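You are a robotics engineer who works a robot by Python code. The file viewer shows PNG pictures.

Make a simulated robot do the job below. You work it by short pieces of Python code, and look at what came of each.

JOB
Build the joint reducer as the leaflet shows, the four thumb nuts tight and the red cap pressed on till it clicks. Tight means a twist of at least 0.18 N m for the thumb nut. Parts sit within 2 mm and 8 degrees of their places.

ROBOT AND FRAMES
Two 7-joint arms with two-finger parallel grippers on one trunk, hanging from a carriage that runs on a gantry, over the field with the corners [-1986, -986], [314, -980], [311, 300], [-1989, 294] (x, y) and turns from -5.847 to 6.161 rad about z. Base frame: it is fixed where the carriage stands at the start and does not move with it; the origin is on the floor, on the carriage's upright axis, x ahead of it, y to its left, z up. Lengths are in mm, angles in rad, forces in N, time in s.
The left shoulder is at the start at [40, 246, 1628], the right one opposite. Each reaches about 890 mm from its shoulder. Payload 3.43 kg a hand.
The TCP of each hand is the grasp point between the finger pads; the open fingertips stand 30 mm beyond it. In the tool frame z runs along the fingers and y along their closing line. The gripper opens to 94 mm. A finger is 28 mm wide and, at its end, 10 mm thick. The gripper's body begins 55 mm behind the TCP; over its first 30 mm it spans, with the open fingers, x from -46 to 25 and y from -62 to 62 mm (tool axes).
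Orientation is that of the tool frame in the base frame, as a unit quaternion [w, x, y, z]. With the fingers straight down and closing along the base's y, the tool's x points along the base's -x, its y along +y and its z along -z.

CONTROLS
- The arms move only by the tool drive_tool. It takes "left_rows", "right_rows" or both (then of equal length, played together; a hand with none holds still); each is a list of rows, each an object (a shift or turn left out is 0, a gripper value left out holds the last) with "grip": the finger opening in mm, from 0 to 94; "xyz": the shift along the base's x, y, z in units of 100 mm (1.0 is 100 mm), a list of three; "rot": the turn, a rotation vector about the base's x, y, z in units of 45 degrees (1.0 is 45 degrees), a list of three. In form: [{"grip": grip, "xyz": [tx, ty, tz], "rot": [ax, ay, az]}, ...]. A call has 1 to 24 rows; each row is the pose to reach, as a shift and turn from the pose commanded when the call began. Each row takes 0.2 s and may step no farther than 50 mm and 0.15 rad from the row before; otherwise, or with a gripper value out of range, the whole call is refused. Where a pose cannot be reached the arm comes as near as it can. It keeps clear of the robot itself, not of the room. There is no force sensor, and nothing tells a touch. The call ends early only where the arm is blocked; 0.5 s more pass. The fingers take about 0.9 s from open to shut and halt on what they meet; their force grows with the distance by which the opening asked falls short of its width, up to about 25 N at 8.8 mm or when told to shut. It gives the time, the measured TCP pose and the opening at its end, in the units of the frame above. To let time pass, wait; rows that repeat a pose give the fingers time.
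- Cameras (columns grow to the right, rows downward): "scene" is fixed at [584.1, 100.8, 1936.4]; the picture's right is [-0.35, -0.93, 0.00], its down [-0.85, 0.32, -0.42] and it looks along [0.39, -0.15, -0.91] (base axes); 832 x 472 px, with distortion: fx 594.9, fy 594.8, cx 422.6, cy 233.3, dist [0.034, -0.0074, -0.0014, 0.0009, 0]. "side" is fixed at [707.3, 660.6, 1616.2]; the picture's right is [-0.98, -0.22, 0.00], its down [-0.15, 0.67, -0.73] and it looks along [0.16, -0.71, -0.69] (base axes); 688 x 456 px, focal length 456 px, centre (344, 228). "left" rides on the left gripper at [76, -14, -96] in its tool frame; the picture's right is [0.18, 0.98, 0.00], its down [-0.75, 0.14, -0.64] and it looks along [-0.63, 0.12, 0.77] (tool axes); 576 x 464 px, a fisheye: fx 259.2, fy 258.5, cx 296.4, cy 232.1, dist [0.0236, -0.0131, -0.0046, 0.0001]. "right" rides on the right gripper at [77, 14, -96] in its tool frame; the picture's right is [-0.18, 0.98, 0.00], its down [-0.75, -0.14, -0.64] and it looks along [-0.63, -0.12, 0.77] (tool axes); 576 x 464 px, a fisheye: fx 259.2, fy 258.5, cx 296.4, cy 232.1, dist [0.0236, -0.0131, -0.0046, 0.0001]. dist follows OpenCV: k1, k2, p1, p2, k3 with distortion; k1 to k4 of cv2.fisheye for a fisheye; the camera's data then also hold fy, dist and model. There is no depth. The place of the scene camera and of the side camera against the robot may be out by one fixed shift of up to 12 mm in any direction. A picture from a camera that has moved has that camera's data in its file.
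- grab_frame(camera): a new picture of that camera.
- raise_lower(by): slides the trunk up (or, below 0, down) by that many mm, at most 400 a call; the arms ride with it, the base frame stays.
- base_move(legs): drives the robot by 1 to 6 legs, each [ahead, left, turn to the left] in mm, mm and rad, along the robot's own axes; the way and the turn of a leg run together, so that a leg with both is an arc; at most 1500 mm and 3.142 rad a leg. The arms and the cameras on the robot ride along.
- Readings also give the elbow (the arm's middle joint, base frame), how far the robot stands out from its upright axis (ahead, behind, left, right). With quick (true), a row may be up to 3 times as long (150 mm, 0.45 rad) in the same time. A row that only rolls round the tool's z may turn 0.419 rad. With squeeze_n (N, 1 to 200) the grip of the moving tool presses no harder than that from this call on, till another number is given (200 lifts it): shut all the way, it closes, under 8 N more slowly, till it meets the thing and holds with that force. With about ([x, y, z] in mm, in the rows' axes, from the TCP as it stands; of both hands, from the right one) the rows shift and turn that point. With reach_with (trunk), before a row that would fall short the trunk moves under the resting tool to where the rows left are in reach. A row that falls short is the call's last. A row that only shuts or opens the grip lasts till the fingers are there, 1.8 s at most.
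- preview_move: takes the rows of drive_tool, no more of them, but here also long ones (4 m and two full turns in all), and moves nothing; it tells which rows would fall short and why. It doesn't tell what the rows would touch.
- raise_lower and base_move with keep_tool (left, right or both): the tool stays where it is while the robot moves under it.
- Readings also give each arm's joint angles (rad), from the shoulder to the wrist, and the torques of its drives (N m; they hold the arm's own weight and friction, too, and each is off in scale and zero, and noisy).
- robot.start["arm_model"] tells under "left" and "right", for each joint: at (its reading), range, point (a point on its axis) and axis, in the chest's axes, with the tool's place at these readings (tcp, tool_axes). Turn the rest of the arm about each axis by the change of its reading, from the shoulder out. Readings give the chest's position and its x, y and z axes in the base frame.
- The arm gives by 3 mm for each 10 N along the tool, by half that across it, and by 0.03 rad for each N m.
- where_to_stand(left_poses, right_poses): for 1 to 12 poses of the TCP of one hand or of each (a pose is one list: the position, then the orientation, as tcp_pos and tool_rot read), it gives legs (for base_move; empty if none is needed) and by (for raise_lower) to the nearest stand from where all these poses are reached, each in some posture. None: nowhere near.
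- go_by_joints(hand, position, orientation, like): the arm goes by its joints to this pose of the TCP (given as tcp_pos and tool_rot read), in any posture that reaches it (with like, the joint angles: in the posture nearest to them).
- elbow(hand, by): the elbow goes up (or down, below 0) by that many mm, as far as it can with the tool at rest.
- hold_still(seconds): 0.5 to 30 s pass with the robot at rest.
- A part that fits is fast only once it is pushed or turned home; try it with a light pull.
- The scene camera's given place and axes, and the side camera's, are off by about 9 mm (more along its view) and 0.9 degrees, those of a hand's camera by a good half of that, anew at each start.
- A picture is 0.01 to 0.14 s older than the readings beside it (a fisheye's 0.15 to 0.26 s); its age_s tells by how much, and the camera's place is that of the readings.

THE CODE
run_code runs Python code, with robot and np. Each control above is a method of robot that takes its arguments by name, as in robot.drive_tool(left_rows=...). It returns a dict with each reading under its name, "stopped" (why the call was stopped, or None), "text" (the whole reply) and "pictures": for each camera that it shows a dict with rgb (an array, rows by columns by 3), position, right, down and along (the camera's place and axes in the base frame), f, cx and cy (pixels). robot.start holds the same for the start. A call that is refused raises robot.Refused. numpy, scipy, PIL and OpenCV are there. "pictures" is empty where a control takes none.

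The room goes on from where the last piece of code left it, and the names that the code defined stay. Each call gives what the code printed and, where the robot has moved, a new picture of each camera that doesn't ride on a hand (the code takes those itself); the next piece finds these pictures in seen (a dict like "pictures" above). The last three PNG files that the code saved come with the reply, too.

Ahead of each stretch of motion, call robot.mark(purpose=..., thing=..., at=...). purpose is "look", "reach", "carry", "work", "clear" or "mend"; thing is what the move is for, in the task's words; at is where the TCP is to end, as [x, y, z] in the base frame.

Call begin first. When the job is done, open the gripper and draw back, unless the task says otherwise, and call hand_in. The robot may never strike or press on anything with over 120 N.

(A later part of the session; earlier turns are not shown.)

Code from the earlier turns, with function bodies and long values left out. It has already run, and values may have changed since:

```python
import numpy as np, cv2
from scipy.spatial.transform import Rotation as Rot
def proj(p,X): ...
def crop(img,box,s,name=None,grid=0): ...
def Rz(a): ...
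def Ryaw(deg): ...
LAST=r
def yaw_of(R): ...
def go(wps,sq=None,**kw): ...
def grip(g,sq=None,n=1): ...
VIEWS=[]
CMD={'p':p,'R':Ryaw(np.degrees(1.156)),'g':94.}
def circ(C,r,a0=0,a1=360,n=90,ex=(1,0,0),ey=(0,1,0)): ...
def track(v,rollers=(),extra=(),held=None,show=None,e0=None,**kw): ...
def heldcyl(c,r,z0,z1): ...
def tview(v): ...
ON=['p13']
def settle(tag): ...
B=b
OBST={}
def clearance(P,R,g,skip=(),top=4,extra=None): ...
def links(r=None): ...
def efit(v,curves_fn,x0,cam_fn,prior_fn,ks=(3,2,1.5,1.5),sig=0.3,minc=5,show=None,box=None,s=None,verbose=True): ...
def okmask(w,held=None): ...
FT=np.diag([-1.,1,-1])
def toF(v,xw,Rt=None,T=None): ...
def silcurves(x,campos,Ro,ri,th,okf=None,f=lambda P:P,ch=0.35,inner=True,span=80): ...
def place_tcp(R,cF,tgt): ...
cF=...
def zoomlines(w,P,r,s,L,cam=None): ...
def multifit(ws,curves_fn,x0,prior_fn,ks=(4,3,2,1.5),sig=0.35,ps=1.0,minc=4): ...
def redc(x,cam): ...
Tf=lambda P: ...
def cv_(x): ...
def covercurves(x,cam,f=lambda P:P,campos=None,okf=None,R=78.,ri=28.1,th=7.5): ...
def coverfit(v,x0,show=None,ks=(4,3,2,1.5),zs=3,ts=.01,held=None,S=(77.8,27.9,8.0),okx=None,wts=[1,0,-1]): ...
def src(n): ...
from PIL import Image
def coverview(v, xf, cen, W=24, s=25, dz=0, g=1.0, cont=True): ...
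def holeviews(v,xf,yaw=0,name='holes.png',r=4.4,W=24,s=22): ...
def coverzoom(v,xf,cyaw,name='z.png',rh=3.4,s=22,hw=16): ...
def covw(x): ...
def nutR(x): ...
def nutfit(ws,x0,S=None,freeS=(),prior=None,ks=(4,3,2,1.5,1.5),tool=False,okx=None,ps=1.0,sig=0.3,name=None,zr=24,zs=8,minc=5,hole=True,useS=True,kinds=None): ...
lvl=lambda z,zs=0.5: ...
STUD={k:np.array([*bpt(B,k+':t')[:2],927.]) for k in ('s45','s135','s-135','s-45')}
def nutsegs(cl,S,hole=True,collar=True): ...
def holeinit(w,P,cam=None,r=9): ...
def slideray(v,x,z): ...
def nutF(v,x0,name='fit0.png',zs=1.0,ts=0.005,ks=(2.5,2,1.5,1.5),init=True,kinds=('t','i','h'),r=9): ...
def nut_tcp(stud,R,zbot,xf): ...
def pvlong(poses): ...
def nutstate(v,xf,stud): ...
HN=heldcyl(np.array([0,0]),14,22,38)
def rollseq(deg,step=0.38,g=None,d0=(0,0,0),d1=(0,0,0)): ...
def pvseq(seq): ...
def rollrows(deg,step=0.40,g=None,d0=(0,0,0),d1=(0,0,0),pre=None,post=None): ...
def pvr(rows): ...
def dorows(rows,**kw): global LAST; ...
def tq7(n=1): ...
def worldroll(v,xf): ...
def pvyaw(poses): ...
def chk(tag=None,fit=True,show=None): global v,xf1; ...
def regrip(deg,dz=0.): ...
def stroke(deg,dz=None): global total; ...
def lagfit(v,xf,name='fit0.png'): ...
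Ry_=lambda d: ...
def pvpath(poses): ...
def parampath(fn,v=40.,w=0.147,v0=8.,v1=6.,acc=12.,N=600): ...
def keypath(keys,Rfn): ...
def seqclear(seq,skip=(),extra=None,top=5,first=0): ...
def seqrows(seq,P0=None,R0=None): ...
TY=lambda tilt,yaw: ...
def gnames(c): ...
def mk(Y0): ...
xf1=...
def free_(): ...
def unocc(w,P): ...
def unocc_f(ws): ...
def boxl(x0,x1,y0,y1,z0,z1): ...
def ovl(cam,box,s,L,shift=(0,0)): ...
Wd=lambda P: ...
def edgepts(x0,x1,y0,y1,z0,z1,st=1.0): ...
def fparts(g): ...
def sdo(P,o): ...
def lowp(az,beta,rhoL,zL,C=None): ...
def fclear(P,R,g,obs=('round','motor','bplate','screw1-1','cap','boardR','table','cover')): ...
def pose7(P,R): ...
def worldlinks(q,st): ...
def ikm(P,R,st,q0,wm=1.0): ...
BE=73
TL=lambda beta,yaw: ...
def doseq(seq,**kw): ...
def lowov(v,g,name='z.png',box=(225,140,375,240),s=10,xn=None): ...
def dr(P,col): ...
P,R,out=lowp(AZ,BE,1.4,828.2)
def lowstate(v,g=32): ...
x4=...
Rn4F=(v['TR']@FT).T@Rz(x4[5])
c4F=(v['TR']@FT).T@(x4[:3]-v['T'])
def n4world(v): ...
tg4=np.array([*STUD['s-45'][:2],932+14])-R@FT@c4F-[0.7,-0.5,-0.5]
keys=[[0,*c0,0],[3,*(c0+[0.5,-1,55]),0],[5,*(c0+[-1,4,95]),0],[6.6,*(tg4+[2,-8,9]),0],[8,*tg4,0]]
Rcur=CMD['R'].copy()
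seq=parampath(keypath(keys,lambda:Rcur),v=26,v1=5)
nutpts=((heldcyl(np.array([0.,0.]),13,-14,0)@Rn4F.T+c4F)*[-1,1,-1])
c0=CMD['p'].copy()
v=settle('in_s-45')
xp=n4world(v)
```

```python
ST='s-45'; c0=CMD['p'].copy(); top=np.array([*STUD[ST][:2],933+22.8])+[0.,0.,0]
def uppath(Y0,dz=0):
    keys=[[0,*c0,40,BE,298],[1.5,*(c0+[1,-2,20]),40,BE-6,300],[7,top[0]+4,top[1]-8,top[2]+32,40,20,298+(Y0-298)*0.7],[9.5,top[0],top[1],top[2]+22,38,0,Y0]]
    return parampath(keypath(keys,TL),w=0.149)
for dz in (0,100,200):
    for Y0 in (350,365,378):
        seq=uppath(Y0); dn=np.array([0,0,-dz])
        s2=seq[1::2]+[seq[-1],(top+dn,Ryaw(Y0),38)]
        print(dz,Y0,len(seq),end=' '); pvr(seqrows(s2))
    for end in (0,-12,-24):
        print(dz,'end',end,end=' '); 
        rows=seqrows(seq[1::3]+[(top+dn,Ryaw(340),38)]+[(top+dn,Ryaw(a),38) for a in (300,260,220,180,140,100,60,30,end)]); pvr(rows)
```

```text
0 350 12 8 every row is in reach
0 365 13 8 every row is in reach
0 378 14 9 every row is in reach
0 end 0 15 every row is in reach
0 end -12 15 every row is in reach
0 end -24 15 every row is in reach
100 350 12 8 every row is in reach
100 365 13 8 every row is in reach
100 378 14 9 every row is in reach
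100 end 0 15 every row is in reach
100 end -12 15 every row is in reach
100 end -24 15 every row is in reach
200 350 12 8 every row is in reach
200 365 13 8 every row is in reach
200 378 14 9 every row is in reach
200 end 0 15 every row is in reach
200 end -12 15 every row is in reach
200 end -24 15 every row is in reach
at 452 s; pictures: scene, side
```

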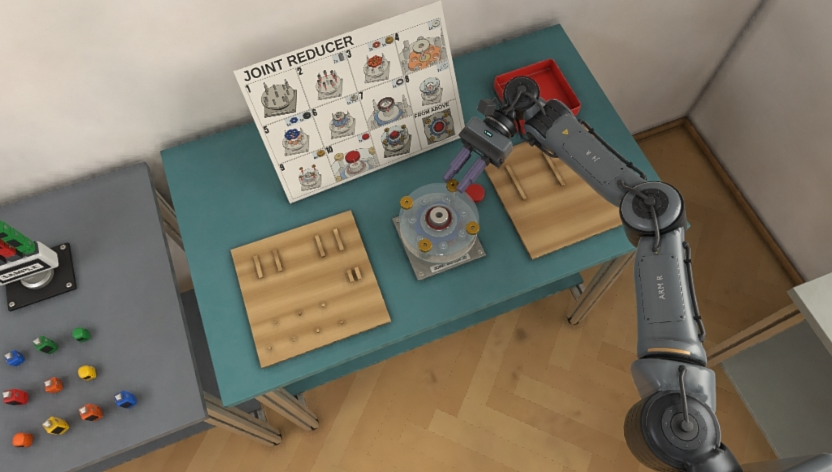

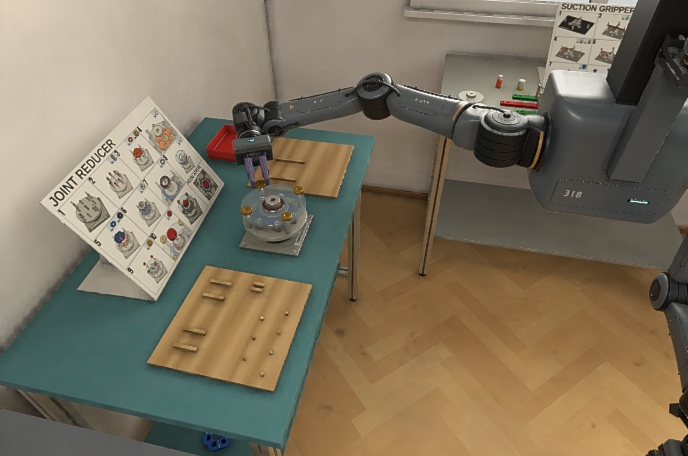

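```python
seq=uppath(359); dn=np.zeros(3)
ok31=pvr(seqrows(seq[1::3]+[(top,Ryaw(340),38)]+[(top,Ryaw(a),38) for a in (300,260,220,180,140,100,60,20,-10,-33)]))
Y0=359 if ok31 else 369
seq=uppath(Y0); OBST['nut-45']=('cyl',STUD[ST][0],STUD[ST][1],13,919,933); OBST.pop('n4',None)
print(Y0,len(seq),seqclear(seq,top=5))
if pvr(seqrows(seq)):
    robot.mark(purpose='clear',thing='thumb nut',at=[float(c0[0]),float(c0[1]),float(c0[2]+20)])
    r=grip(40)
    robot.mark(purpose='reach',thing='thumb nut',at=[float(a) for a in top])
    r=doseq(seq)
    v=settle('over_s-45'); track(v,rollers=ON,show='trk.png'); print((v['T']-CMD['p']).round(2),links())
    xq,_=nutfit([v],np.r_[STUD[ST][:2],933,0,0,0],prior=lambda x:np.r_[(x[:2]-STUD[ST][:2])/0.5,(x[3:5])/0.02],name='fit0.png',ks=(3,2,1.5,1.5),kinds=('t','b','v'),zr=30,zs=12,minc=3)
```

```text
15 every row is in reach
359 12 [(7.3, 0, 'finger', 'nut-45'), (18.4, 0, 'finger', 's-45stud'), (19.2, 0, 'finger', 'cover'), (30.4, 11, 'finger', 'boss'), (30.8, 0, 'finger', 's-45')]
12 every row is in reach
[1 rows] t 453.1 tcp [1111.3 -178.2  941.7] err [-2.3  1.  -1.7] rerr [ 0.004 -0.    -0.003] gap 40.3 q [ 1.55  2.14 -1.97  0.87  0.45  1.71 -1.48] tq [-5.97, 1.38, 6.94, -2.64, 1.2, -0.05, 0.03] chest 1073.1 
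[12 rows] t 456.1 tcp [1101.7 -157.6  976.9] err [ 0.1 -1.  -0.9] rerr [0.008 0.004 0.003] gap 38.1 q [-0.58  2.42 -1.72  1.28  1.18  0.83 -2.21] tq [5.92, 17.72, -5.88, -6.42, 0.22, 0.11, 0.13] chest 1073.0 
look over_s-45 165 n 4 of 5 tcp [1102.09 -156.43  977.62] err [ 0.52  0.16 -0.18] [0.0051 0.0027 0.    ]
track over_s-45 e [-0.2   0.82  1.01] [0.0003 0.0006 0.0004] n 144 med 0.15 tool [1101.89 -155.61  978.63]
[0.33 0.99 0.83] {'elbow': array([ 799., -126., 1272.]), 'j5': array([1068., -204., 1219.]), 'j6': array([1102., -158., 1167.])}
nutfit n 44 rms 0.59 c [1101.47 -156.45  933.83] tilt [0.56 0.05] roll 0.4 sg [0.22 0.1  0.4 ] [0.82 0.98 1.28] {}
at 457 s; pictures: scene, side, trk.png, fit0.png
```

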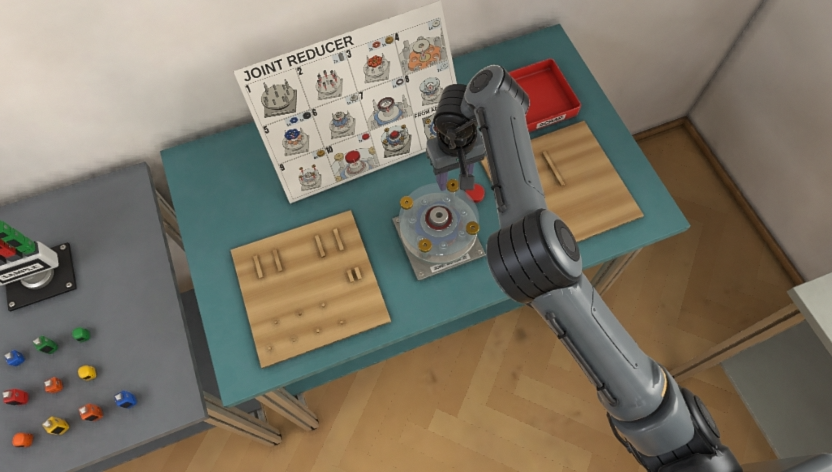

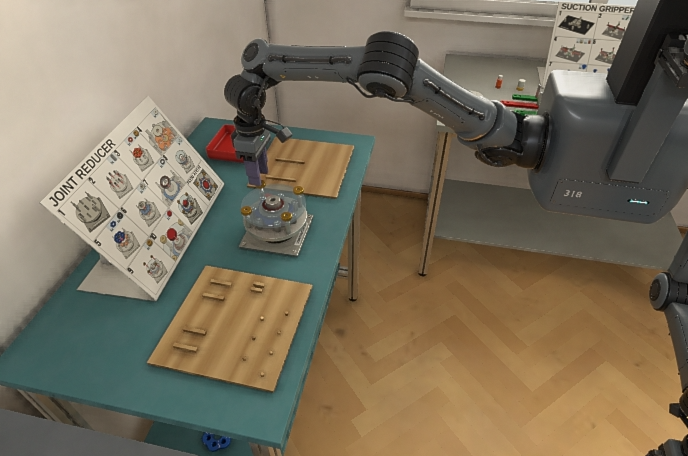

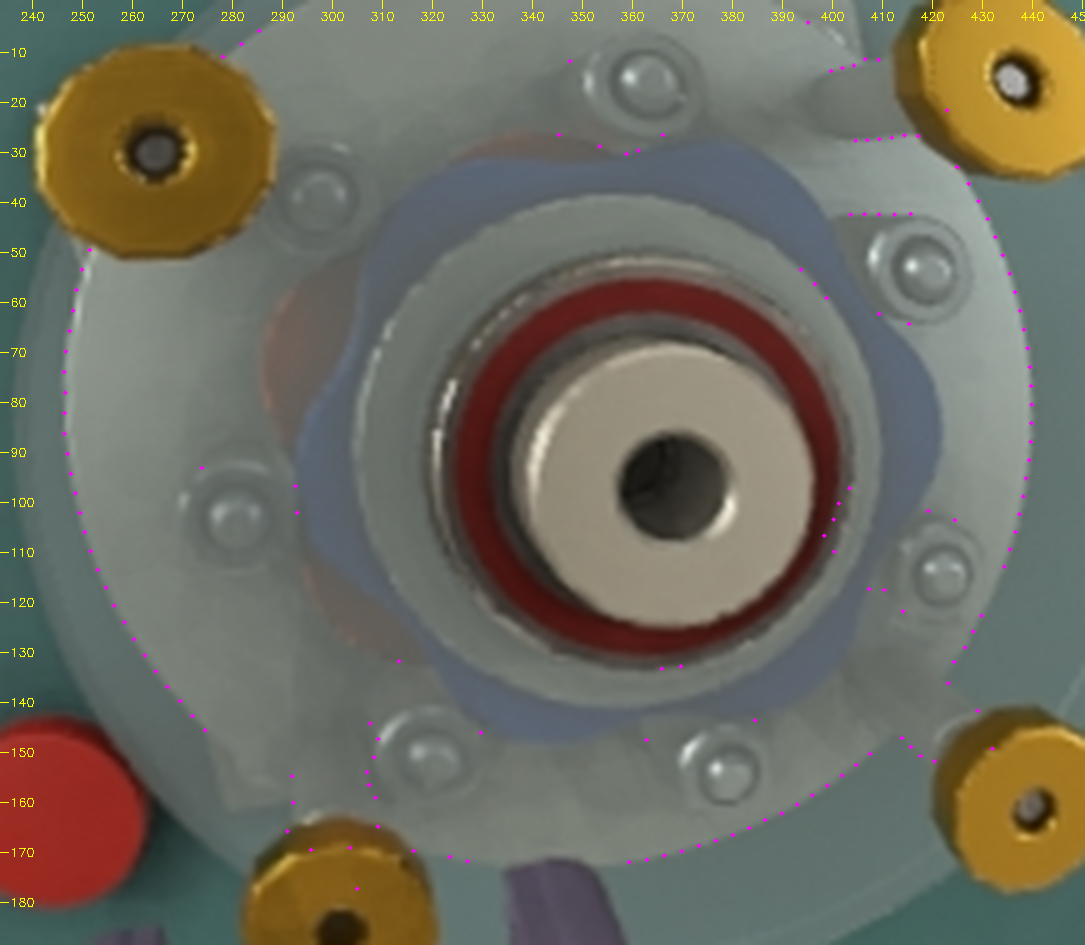

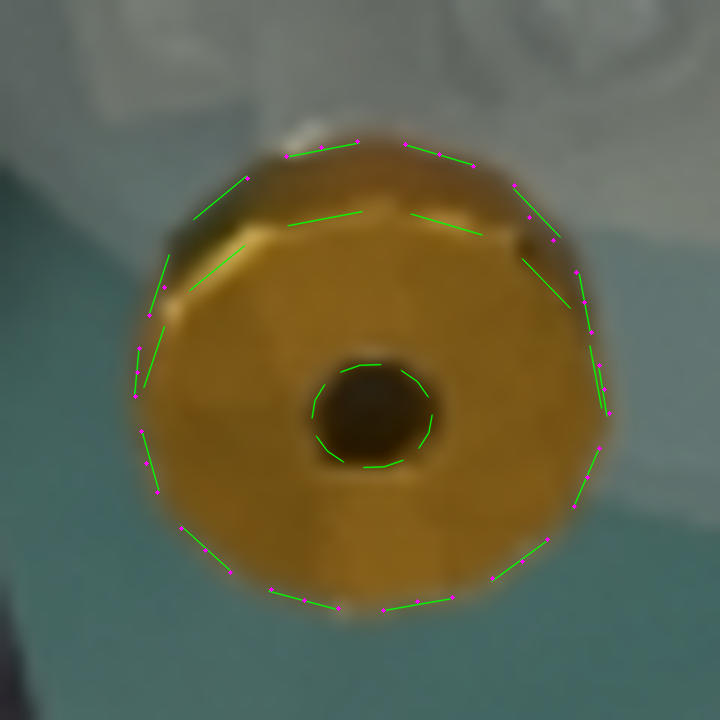

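```python
d=STUD[ST]-v['T']
r=go([dict(p=CMD['p']+[d[0],d[1],-8],R=CMD['R'],v=10,r=4),dict(p=CMD['p']+[d[0],d[1],933.3+22.7-v['T'][2]],R=CMD['R'],g=33,v=9)])
r=grip(0,200)
robot.mark(purpose='work',thing='thumb nut',at=[float(a) for a in CMD['p']])
xf=np.array([0.,0,-22.7,0,0,0])
bot,ax=chk('grip_s-45')
rows=rollrows(-390,g=0,d0=(0,0,-1.6)); total=0
if pvr(rows):
    r=dorows(rows); total+=390
    bot,ax=chk('t1_s-45'); nutstate(v,xf1,ST); print(links())
```

```text
[3 rows] t 457.7 tcp [1101.5 -158.4  954.9] err [ 0.3 -0.8 -0.3] rerr [ 0.004 -0.002  0.001] gap 33.2 q [-0.64  2.41 -1.7   1.32  1.15  0.76 -2.24] tq [5.27, 17.85, -6.46, -5.67, 0.21, -0.04, 0.04] chest 1073.1 
[1 rows] t 458.4 tcp [1101.3 -157.7  955.8] err [ 0.1 -0.1  0.6] rerr [ 0.004 -0.002  0.001] gap 24.4 q [-0.64  2.41 -1.7   1.32  1.15  0.76 -2.24] tq [5.34, 16.52, -6.78, -5.99, 0.07, 0.33, 0.11] chest 1073.1 
look grip_s-45 166 n 4 of 5 tcp [1099.99 -155.79  954.67] err [-1.25  1.79 -0.5 ] [ 0.0049 -0.0045  0.0009]
track grip_s-45 e [ 1.21 -0.7   1.33] [-0.0001 -0.0007  0.0003] n 138 med 0.16 tool [1101.2  -156.49  956.  ]
nutfit n 22 rms 0.38 c [  0.29  -0.12 -22.89] tilt [ 0. -0.] roll 0.9 sg [0.28 0.13 0.44] [0.17 0.17 1.83] {}
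nut bottom-stud [ -0.18   0.28 919.3 ] top z 933.3 tilt [-0.29 -0.27] tool-cmd [-0.04  1.09  0.83] yaw 359.1
19 every row is in reach
[19 rows] t 463.2 tcp [1100.3 -157.   954.7] err [-0.9  0.6  1.1] rerr [-0.002 -0.006 -0.006] gap 24.4 q [ 0.49  2.16 -0.95  1.25 -1.39  0.6   3.02] tq [1.29, 19.84, 5.21, -3.15, -0.59, 0.37, 0.18] chest 1074.8 
look t1_s-45 167 n 4 of 5 tcp [1100.92 -155.26  953.54] err [-0.31  2.33 -0.03] [-0.0042 -0.0072 -0.0087]
track t1_s-45 e [ 0.22 -0.94  1.44] [ 0.0001  0.0008 -0.0002] n 149 med 0.17 tool [1101.15 -156.19  954.97]
nutfit n 23 rms 0.35 c [  0.43   0.01 -23.07] tilt [-0.    0.01] roll 1.0 sg [0.27 0.11 0.43] [0.17 0.17 1.74] {}
nut bottom-stud [ -0.18   0.25 918.28] top z 932.27 tilt [-0.37  0.24] tool-cmd [-0.09  1.39  1.41] yaw 328.5
nut bottom-stud [  0.19   0.04 917.91] top z 931.91 tilt [-0.36  0.23] tool-cmd [-0.09  1.39  1.41] yaw 328.5
{'elbow': array([ 848., -313., 1232.]), 'j5': array([1063., -128., 1208.]), 'j6': array([1098., -156., 1143.])}
at 464 s; pictures: scene, side, fit0.png
```

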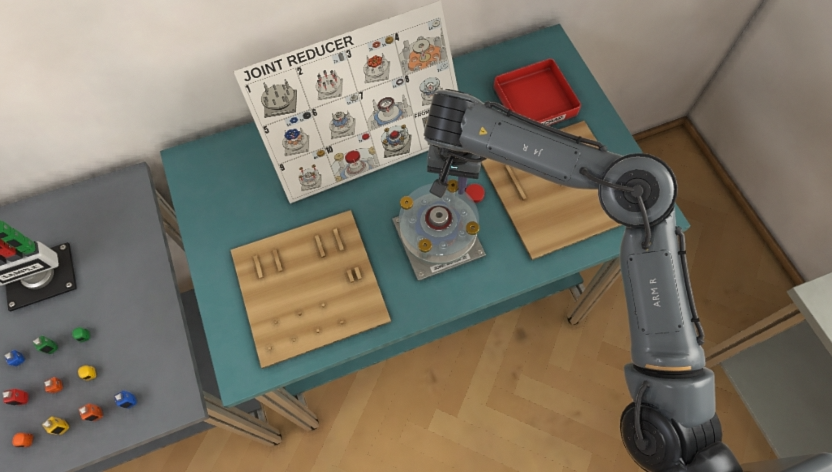

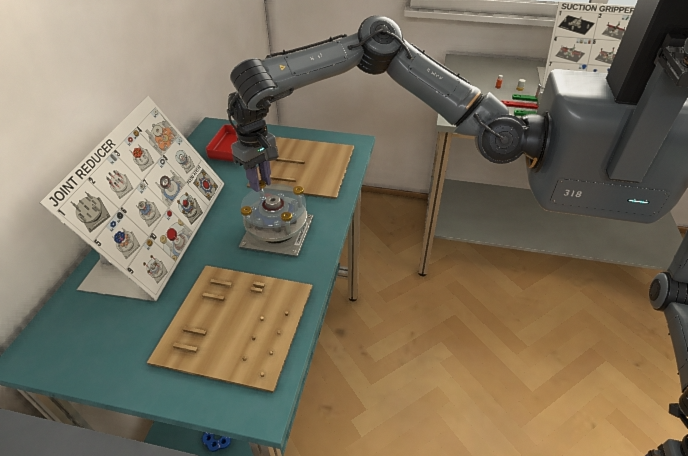

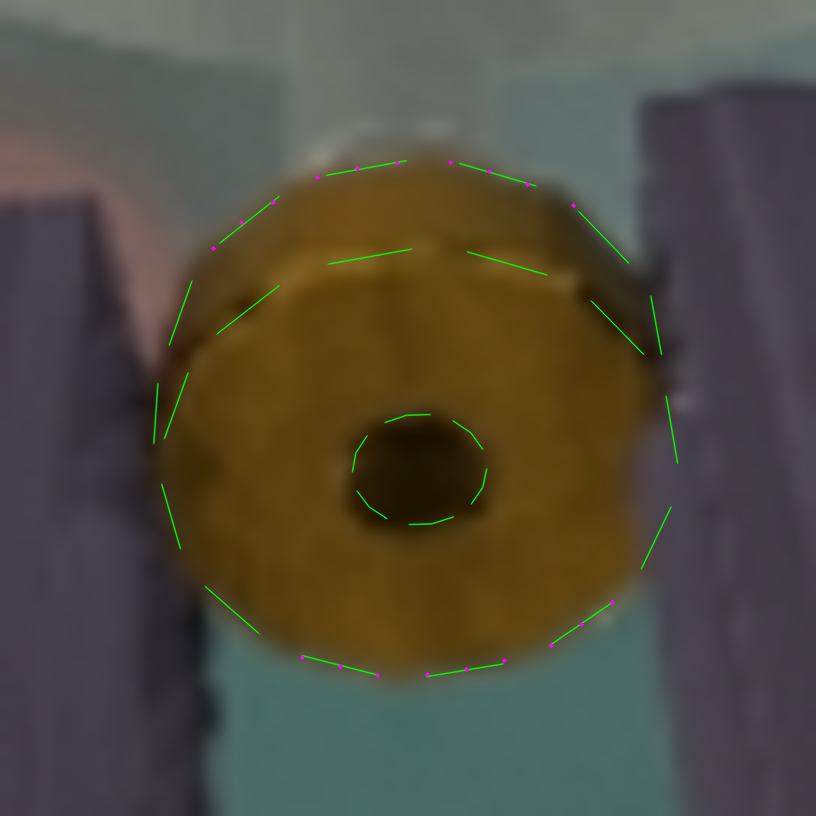

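```python
regrip(390,0.3); stroke(390)
if free_():
    regrip(390); stroke(390)
if free_():
    regrip(390); stroke(1505-total,-0.8)
print(total,tq7(),LAST['right_finger_gap'])
v=settle('t4_s-45'); track(v,rollers=ON,held=HN); xf=lagfit(v,xf); nutstate(v,xf,ST); print(tq7())
```

```text
21 every row is in reach
[21 rows] t 469.0 tcp [1099.9 -157.1  954.5] err [-1.3  0.5  0.6] rerr [ 0.006 -0.004  0.001] gap 24.4 q [-0.55  2.44 -1.64  1.37  0.98  0.83 -2.35] tq [5.54, 17.33, -5.99, -6.17, 0.15, 0.19, 0.1] chest 1075.1 
19 every row is in reach
[19 rows] t 473.3 tcp [1099.4 -156.9  952.1] err [-1.8  0.7 -0.7] rerr [ 0.001 -0.002  0.003] gap 24.4 q [ 0.49  2.16 -0.95  1.24 -1.39  0.6   3.01] tq [1.37, 20.72, 5.61, -4.01, 0.13, 0.18, 0.05] chest 1075.6 
21 every row is in reach
[21 rows] t 478.8 tcp [1099.2 -156.2  952.4] err [-2.   1.4 -0.4] rerr [0.004 0.002 0.003] gap 24.4 q [-0.55  2.43 -1.64  1.37  0.98  0.83 -2.35] tq [5.03, 18.15, -5.64, -6.62, 0.16, 0.05, 0.11] chest 1074.9 
19 every row is in reach
[19 rows] t 483.1 tcp [1100.  -155.7  952. ] err [-1.2  1.9  0.3] rerr [ 0.002 -0.001 -0.002] gap 24.4 q [ 0.5   2.16 -0.96  1.24 -1.39  0.6   3.01] tq [1.02, 20.33, 4.29, -4.87, -0.05, -0.56, 0.13] chest 1075.0 
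21 every row is in reach
[21 rows] t 488.6 tcp [1100.1 -156.2  951.5] err [-1.1  1.4 -0.2] rerr [-0.    -0.002  0.001] gap 24.4 q [-0.56  2.44 -1.64  1.37  0.98  0.82 -2.35] tq [5.09, 18.33, -6.13, -6.2, 0.05, 0.21, 0.15] chest 1074.6 
16 every row is in reach
[16 rows] t 492.2 tcp [1099.7 -157.   950.9] err [-1.5  0.6 -0. ] rerr [0.002 0.    0.007] gap 25.0 q [ 0.32  2.26 -1.04  1.33 -1.12  0.77  2.2 ] tq [1.39, 21.52, 4.57, -5.83, -0.04, 0.14, 0.31] chest 1075.1 
1505 0.31 25.0
look t4_s-45 168 n 4 of 5 tcp [1099.39 -157.24  951.23] err [-1.84  0.35  0.33] [ 0.0013 -0.0015  0.0019]
track t4_s-45 e [0.56 0.16 0.57] [ 0.0001  0.0004 -0.0006] n 152 med 0.16 tool [1099.95 -157.08  951.8 ]
nutfit n 24 rms 0.35 c [  1.25  -0.21 -22.49] tilt [-0.01 -0.02] roll 8.0 sg [0.25 0.1  0.39] [0.17 0.17 1.69] {}
lag 8.0 world roll 2.0
nut bottom-stud [ -0.34  -0.11 915.32] top z 929.32 tilt [-0.08 -0.09] tool-cmd [-1.28  0.51  0.9 ] yaw 24.1
0.27
at 493 s; pictures: scene, side, fit0.png
```

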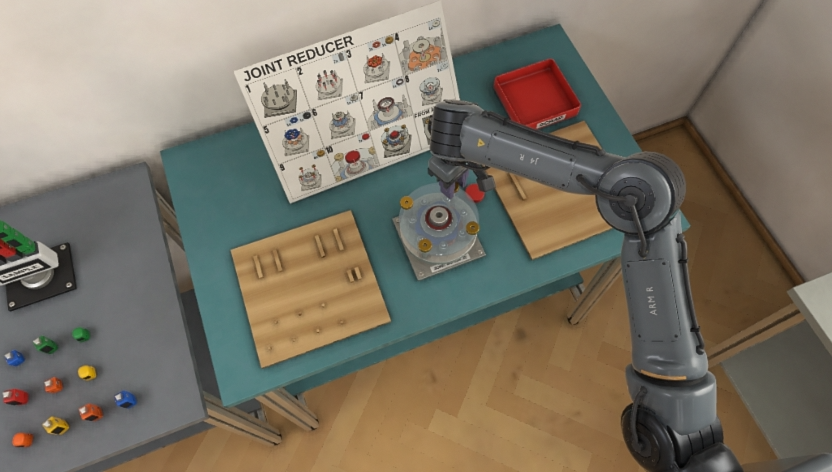

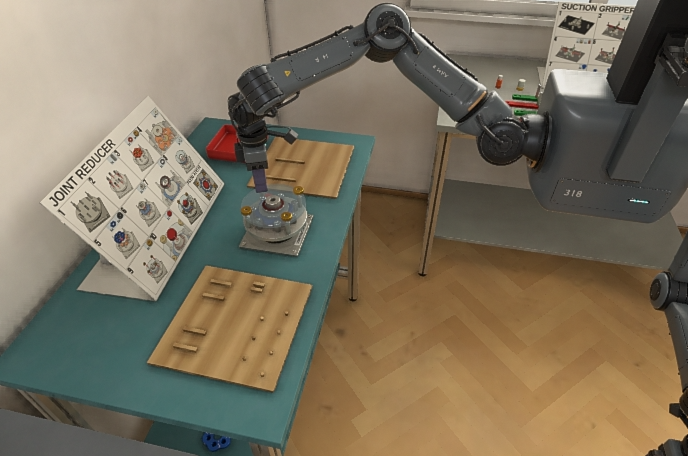

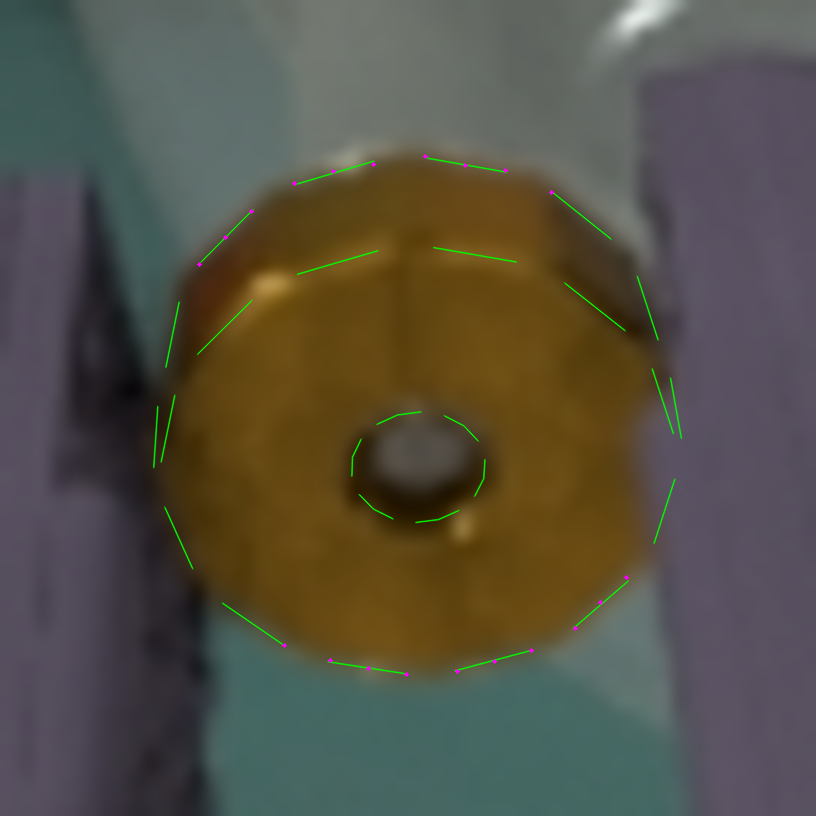

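```python
r=dorows(rollrows(-26.5,g=0,step=0.25))
print(r['right_joint torques'][6],r['right_finger_gap'])
v=settle('t5_s-45'); track(v,rollers=ON,held=HN); xf=lagfit(v,xf); print(tq7())
Image.fromarray(v['rgb']).resize((1152,928),Image.LANCZOS).save('cur.png')
w=VIEWS[157]; crop(w['rgb'],(470,60,576,180),8,'z.png')
```

```text
[3 rows] t 493.7 tcp [1099.2 -156.5  950.9] err [-2.   1.1 -0. ] rerr [-0.002  0.     0.01 ] gap 24.5 q [ 0.4   2.22 -1.    1.3  -1.25  0.7   2.58] tq [1.79, 20.66, 5.36, -5.82, -0.04, -0.09, 0.39] chest 1075.1 
0.39 24.5
look t5_s-45 169 n 4 of 5 tcp [1099.22 -156.89  950.66] err [-2.02  0.69 -0.24] [-0.0001 -0.0021  0.0058]
track t5_s-45 e [0.53 0.43 0.95] [0.0005 0.0003 0.0007] n 137 med 0.17 tool [1099.75 -156.46  951.61]
nutfit n 23 rms 0.41 c [  1.72  -0.21 -22.53] tilt [ 0.01 -0.02] roll 4.0 sg [0.27 0.12 0.41] [0.17 0.17 1.81] {}
lag 4.0 world roll 1.9
0.35
at 494 s; pictures: scene, side, fit0.png, cur.png, z.png
```

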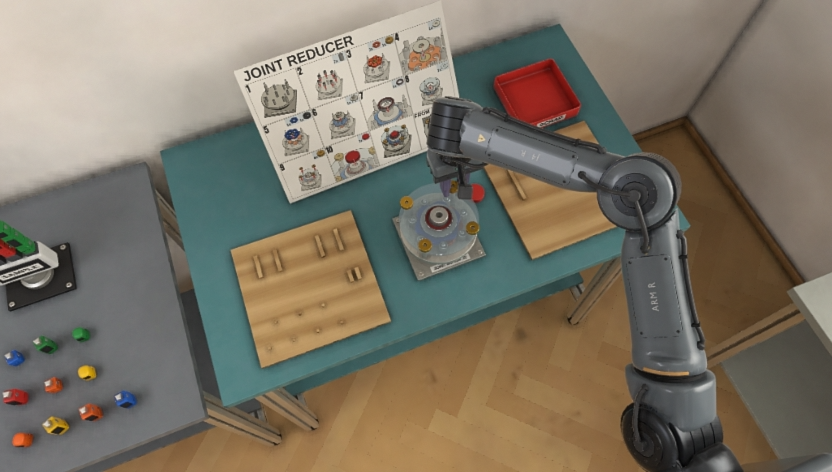

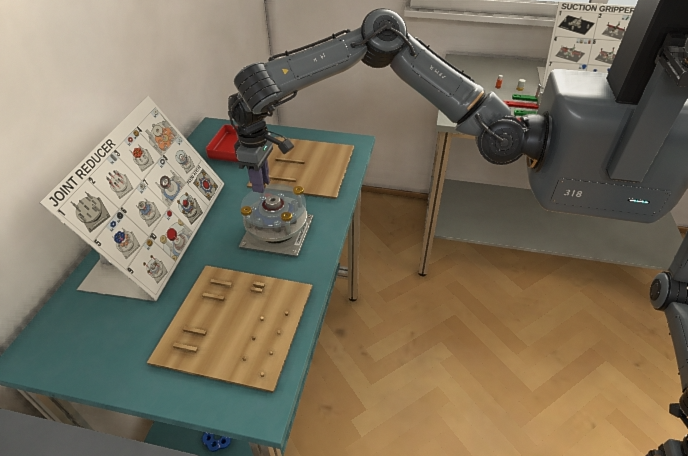

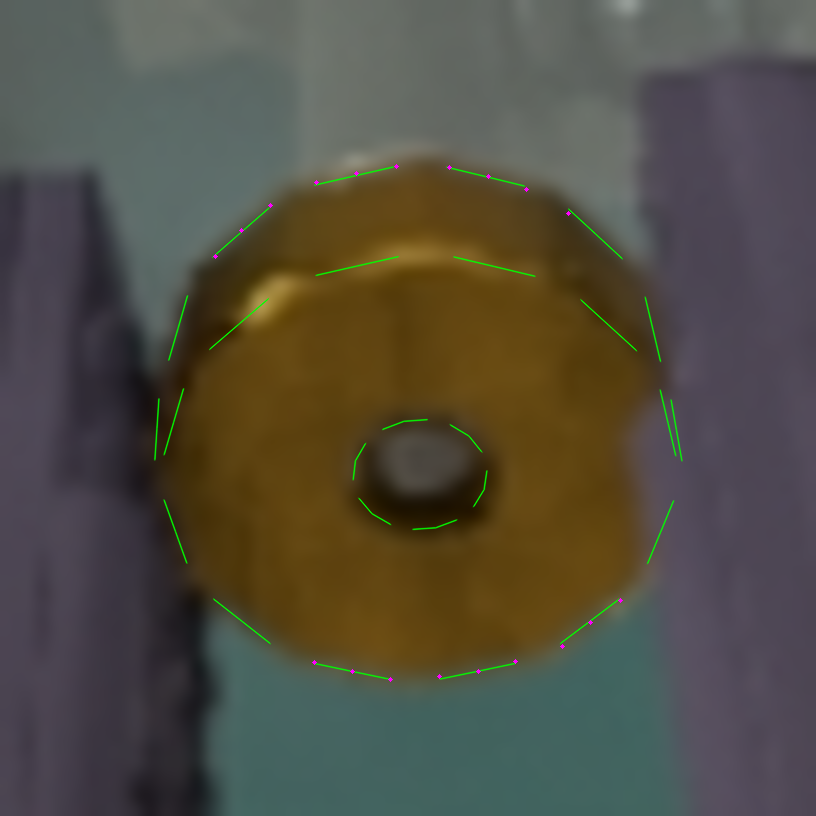

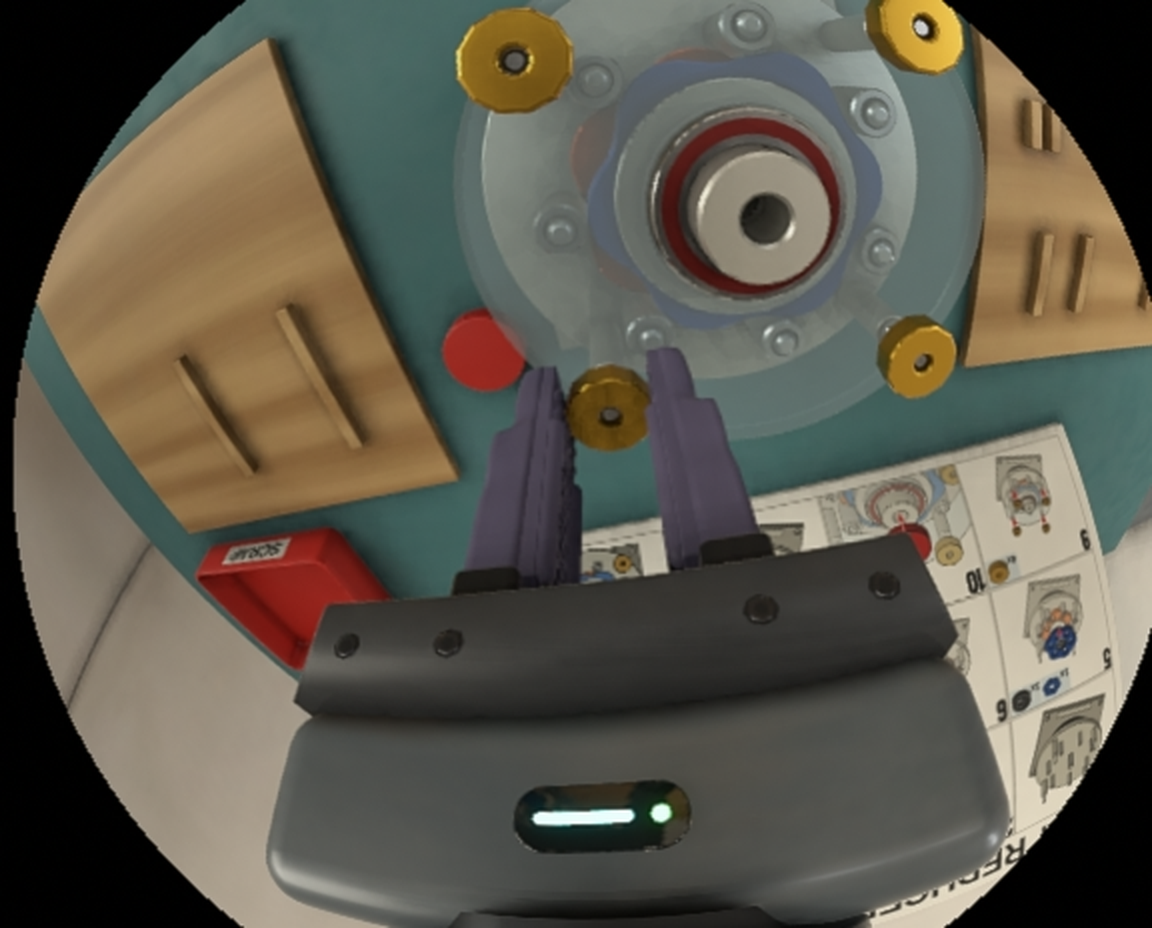

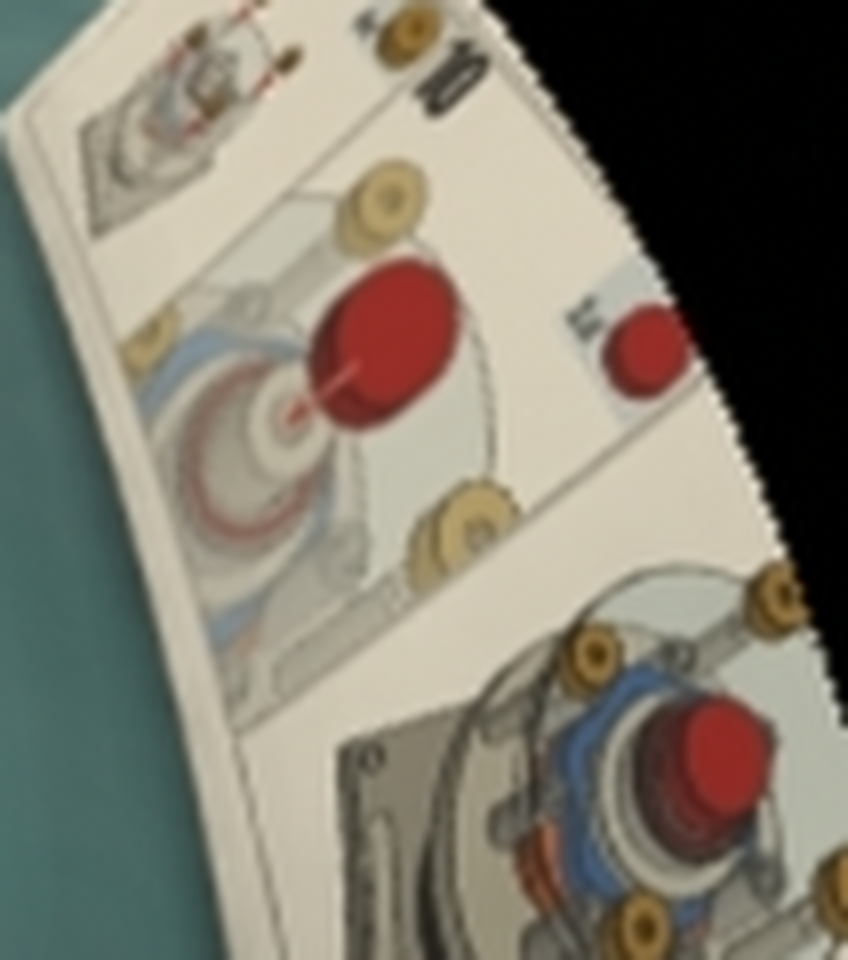

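```python
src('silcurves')
def capcurves(x,cam):
    C=silcurves(np.r_[x[:3],0,0],cam['position'],x[3],5,x[4],ch=0.4,inner=False,span=80)
    return [(P,dict(o,wts=[1,-1,0],pol=0)) for P,o in C]
ws=[VIEWS[i] for i in (121,149,50,118,44,150)]
xc,sg,cams=multifit(ws,capcurves,np.array([1118.3,-218.8,831.,20.5,12.]),lambda x:np.r_[(x[2]-x[4]-818.9)/0.7],ks=(3,2,1.5,1.5))
print(xc.round(2),sg.round(2))
ims=[zoomlines(w,xc[:3]-[0,0,5],30,6,[proj(c,P) for P,o in capcurves(xc,c)],cam=c) for w,c in zip(ws,cams)]
Image.fromarray(np.vstack([np.hstack(ims[:3]),np.hstack(ims[3:])])).save('z.png')
def bosscurves(x,cam):
    return [(circ(x[:3],x[3],n=60),dict(pol=0,k=2))]
ws2=[VIEWS[i] for i in (165,169,157,149,125,130,163)]
xb,sg,cams=multifit(ws2,bosscurves,np.array([B[0],B[1],926.6,17.2]),lambda x:np.r_[0.],ks=(2,1.5,1.5))
print(xb.round(2),sg.round(2),(xb[:2]-B[:2]).round(2))
ims=[zoomlines(w,xb[:3]-[0,0,3],40,5,[proj(c,P) for P,o in bosscurves(xb,c)],cam=c) for w,c in zip(ws2[:6],cams)]
Image.fromarray(np.vstack([np.hstack(ims[:3]),np.hstack(ims[3:])])).save('z2.png')
```

```text
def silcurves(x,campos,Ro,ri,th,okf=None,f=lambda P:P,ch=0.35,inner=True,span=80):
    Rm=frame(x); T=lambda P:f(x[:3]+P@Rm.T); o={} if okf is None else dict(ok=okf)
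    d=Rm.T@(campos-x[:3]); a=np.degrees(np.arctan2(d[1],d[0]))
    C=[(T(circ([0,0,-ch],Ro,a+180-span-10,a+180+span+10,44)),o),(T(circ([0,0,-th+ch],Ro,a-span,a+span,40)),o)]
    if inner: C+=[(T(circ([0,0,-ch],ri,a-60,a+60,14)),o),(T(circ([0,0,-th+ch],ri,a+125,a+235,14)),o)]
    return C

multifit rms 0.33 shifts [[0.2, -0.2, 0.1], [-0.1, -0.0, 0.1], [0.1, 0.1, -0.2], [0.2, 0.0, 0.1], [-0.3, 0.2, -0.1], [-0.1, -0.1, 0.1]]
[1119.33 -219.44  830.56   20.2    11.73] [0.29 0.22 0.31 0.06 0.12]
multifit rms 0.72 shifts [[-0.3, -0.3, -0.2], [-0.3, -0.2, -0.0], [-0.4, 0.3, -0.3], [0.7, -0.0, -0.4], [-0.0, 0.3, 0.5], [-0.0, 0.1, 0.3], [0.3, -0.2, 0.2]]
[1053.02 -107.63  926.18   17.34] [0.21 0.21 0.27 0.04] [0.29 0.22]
at 494 s; pictures: z.png, z2.png
```

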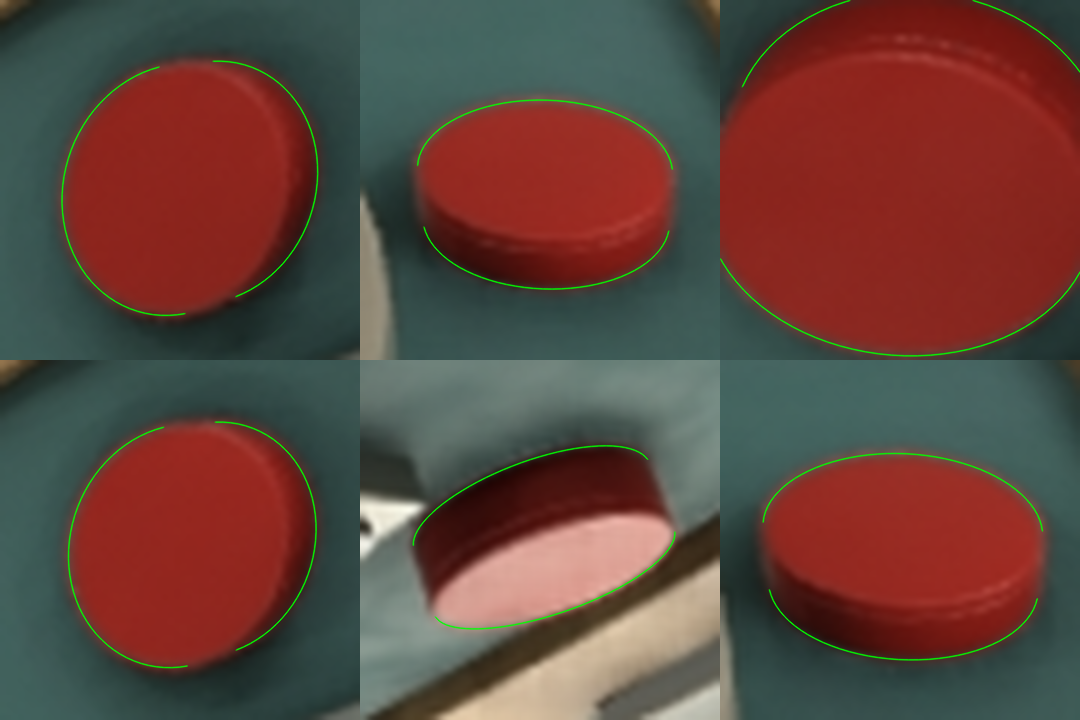

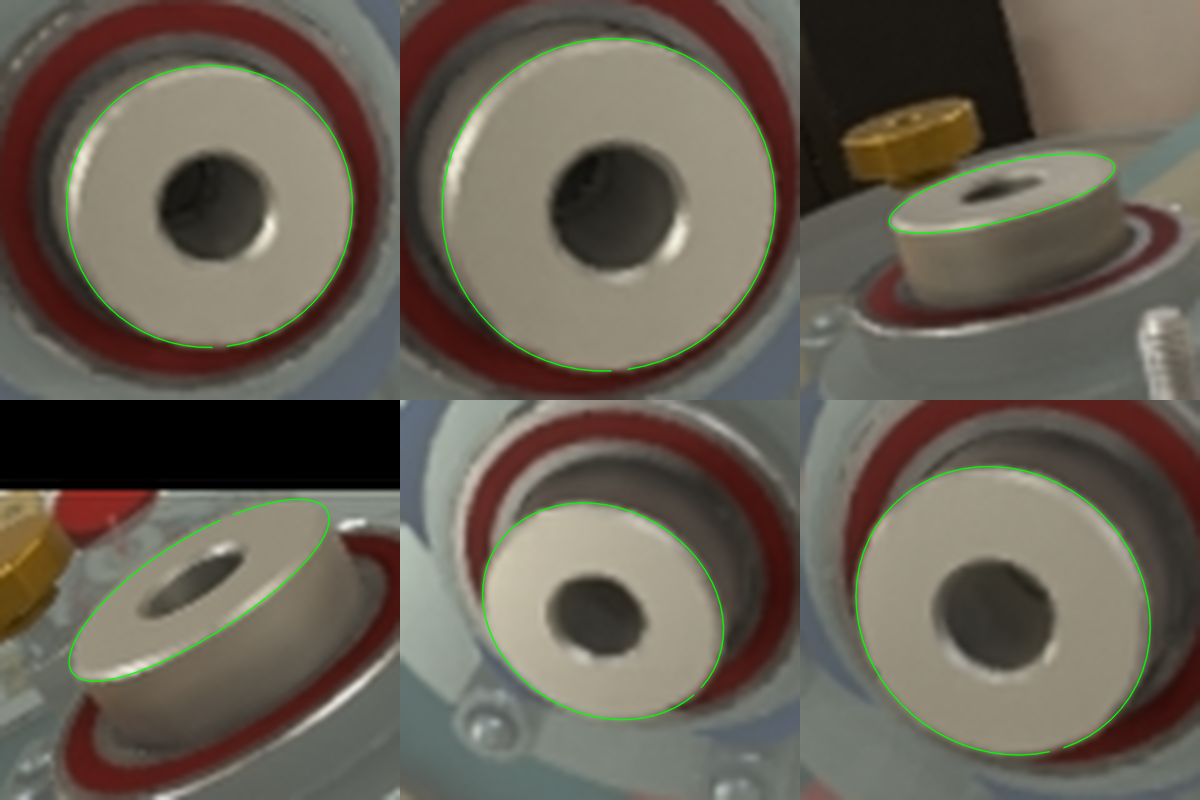

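```python
OBST['nut-45']=('cyl',STUD['s-45'][0],STUD['s-45'][1],13,914,929); OBST['boss']=('cyl',1053,-107.65,17.5,903,926.6)
CAP=np.array([1119.3,-219.4,830.7]); BOSS=np.array([1053.0,-107.65,926.6])
CMD['R']=Ryaw(yaw_of(CMD['R'])); y0=yaw_of(CMD['R']); y0=y0-360 if y0>180 else y0; c0=CMD['p'].copy()
Gc=place_tcp(Ryaw(90),np.array([4.,0,-25.]),CAP); print(y0,Gc)
hov=Gc+[0,0,26]
keys=[[0,*c0,40,y0],[1.5,*(c0+[0,-1,24]),44,y0+8],[5,1115,-212,972,54,y0+55],[7.5,Gc[0],Gc[1]-2,925,56,86],[9.5,*hov,56,90]]
seq=parampath(keypath(keys,Ryaw),v=30,w=0.149)
print(len(seq),seqclear(seq,top=6)); print(clearance(Gc,Ryaw(90),56,top=6), fclear(Gc,Ryaw(90),56,obs=('nut-45','cover','round','bplate','table','boardR','cap')))
pvr(seqrows(seq+[(Gc,Ryaw(90),56),(Gc+[0,0,120],Ryaw(90),0),(Gc+[-66,112,120],Ryaw(90),0),(Gc+[-66,112,90],Ryaw(90),0)]))
```

```text
-2.5000000000000258 [1119.3 -223.4  855.7]
14 [(9.0, 0, 'finger', 'nut-45'), (16.2, 13, 'body', 'nut-45'), (16.7, 4, 'finger', 's-45stud'), (20.0, 9, 'finger', 'cover'), (21.1, 13, 'finger', 'cap'), (23.3, 0, 'finger', 'boss')]
[(3.7, 'body', 'cover'), (6.0, 'finger', 'cap'), (6.4, 'finger', 'table'), (6.8, 'body', 'nut-45'), (16.8, 'body', 's-45stud'), (18.1, 'body', 's-45')] {'fin/table': 4.1}
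18 every row is in reach
at 494 s; pictures: scene, side
```

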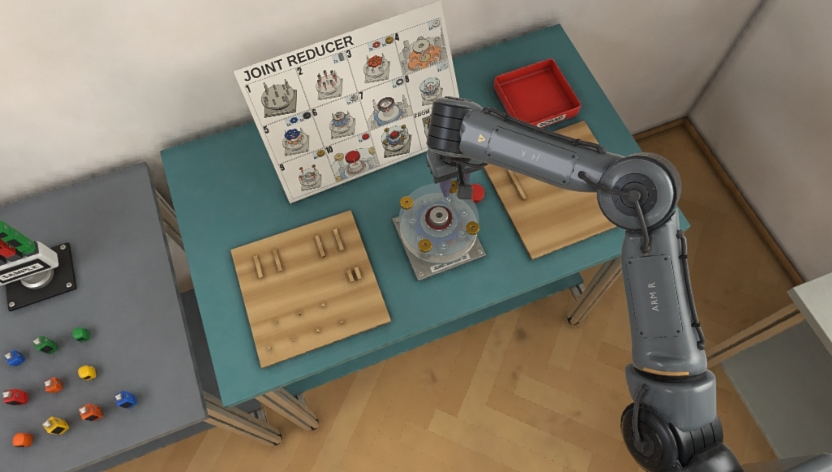

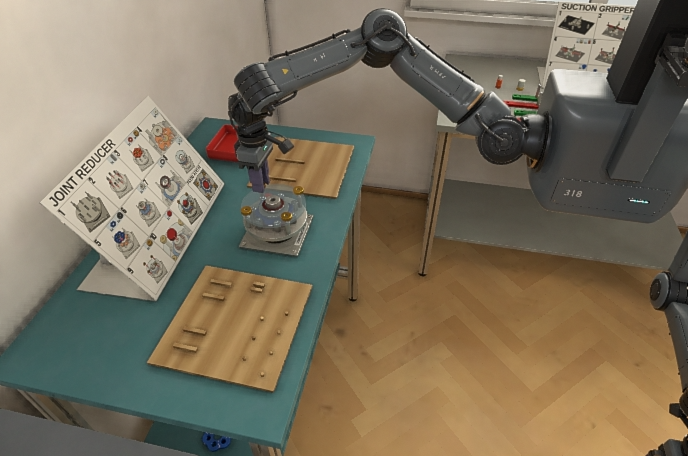

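```python
robot.mark(purpose='clear',thing='thumb nut',at=[float(c0[0]),float(c0[1]),float(c0[2]+24)])
r=grip(40)
robot.mark(purpose='reach',thing='red cap',at=[float(a) for a in Gc])
r=doseq(seq)
v=settle('over_cap')
Image.fromarray(v['rgb']).resize((1152,928),Image.LANCZOS).save('cur.png')
def capfit(v,x0,show='fit0.png',zs=1.0,ts=0.005,ks=(5,3,2,1.5)):
    tv=tview(v); okf=okmask(v)
    def cv_(x):
        C=silcurves(x,cF,20.2,5,11.75,okf=okf,f=lambda P:P*[-1,1,-1],ch=0.4,inner=False,span=80)
        return [(P,dict(o,wts=[1,-1,0])) for P,o in C]
    x,sg=efit(v,cv_,np.array(x0[:5],float),lambda x:tv,lambda x:np.r_[(x[2]-x0[2])/zs,(x[3:5]-x0[3:5])/ts],ks=ks,show=show,minc=4)
    print('cap in F',x[:3].round(2),np.degrees(x[3:5]).round(2),sg[:3].round(2)); return x
xg=toF(v,np.r_[CAP,0,0,0]); print(xg.round(2))
xf=capfit(v,np.r_[xg[:3]-[0,0,1],xg[3:5]],zs=2)
```

```text
[1 rows] t 494.9 tcp [1100.  -158.1  951.6] err [-1.2 -0.5  0.7] rerr [0.    0.    0.002] gap 40.7 q [ 0.4   2.21 -1.    1.29 -1.25  0.7   2.59] tq [1.54, 20.53, 5.59, -5.44, 0.15, -0.03, 0.14] chest 1075.0 
[14 rows] t 498.3 tcp [1119.7 -224.4  881.6] err [ 0.4 -1.  -0.1] rerr [-0.003  0.003 -0.003] gap 55.5 q [ 0.29  2.26 -1.38  1.39 -0.66  0.8   1.2 ] tq [0.08, 21.95, 2.88, -6.13, 0.21, -0.01, 0.08] chest 1075.6 
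look over_cap 170 n 4 of 5 tcp [1120.18 -224.7   881.36] err [ 0.88 -1.3  -0.34] [-0.0015  0.0019 -0.0034]
[  5.37   0.8  -50.65  -0.    -0.    -1.57]
efit n 82 med 0.16 per [(44, 0.0), (38, -0.03)]
cap in F [  4.91   0.46 -51.41] [-0.05 -0.14] [0.12 0.06 0.23]
at 499 s; pictures: scene, side, cur.png, fit0.png
```

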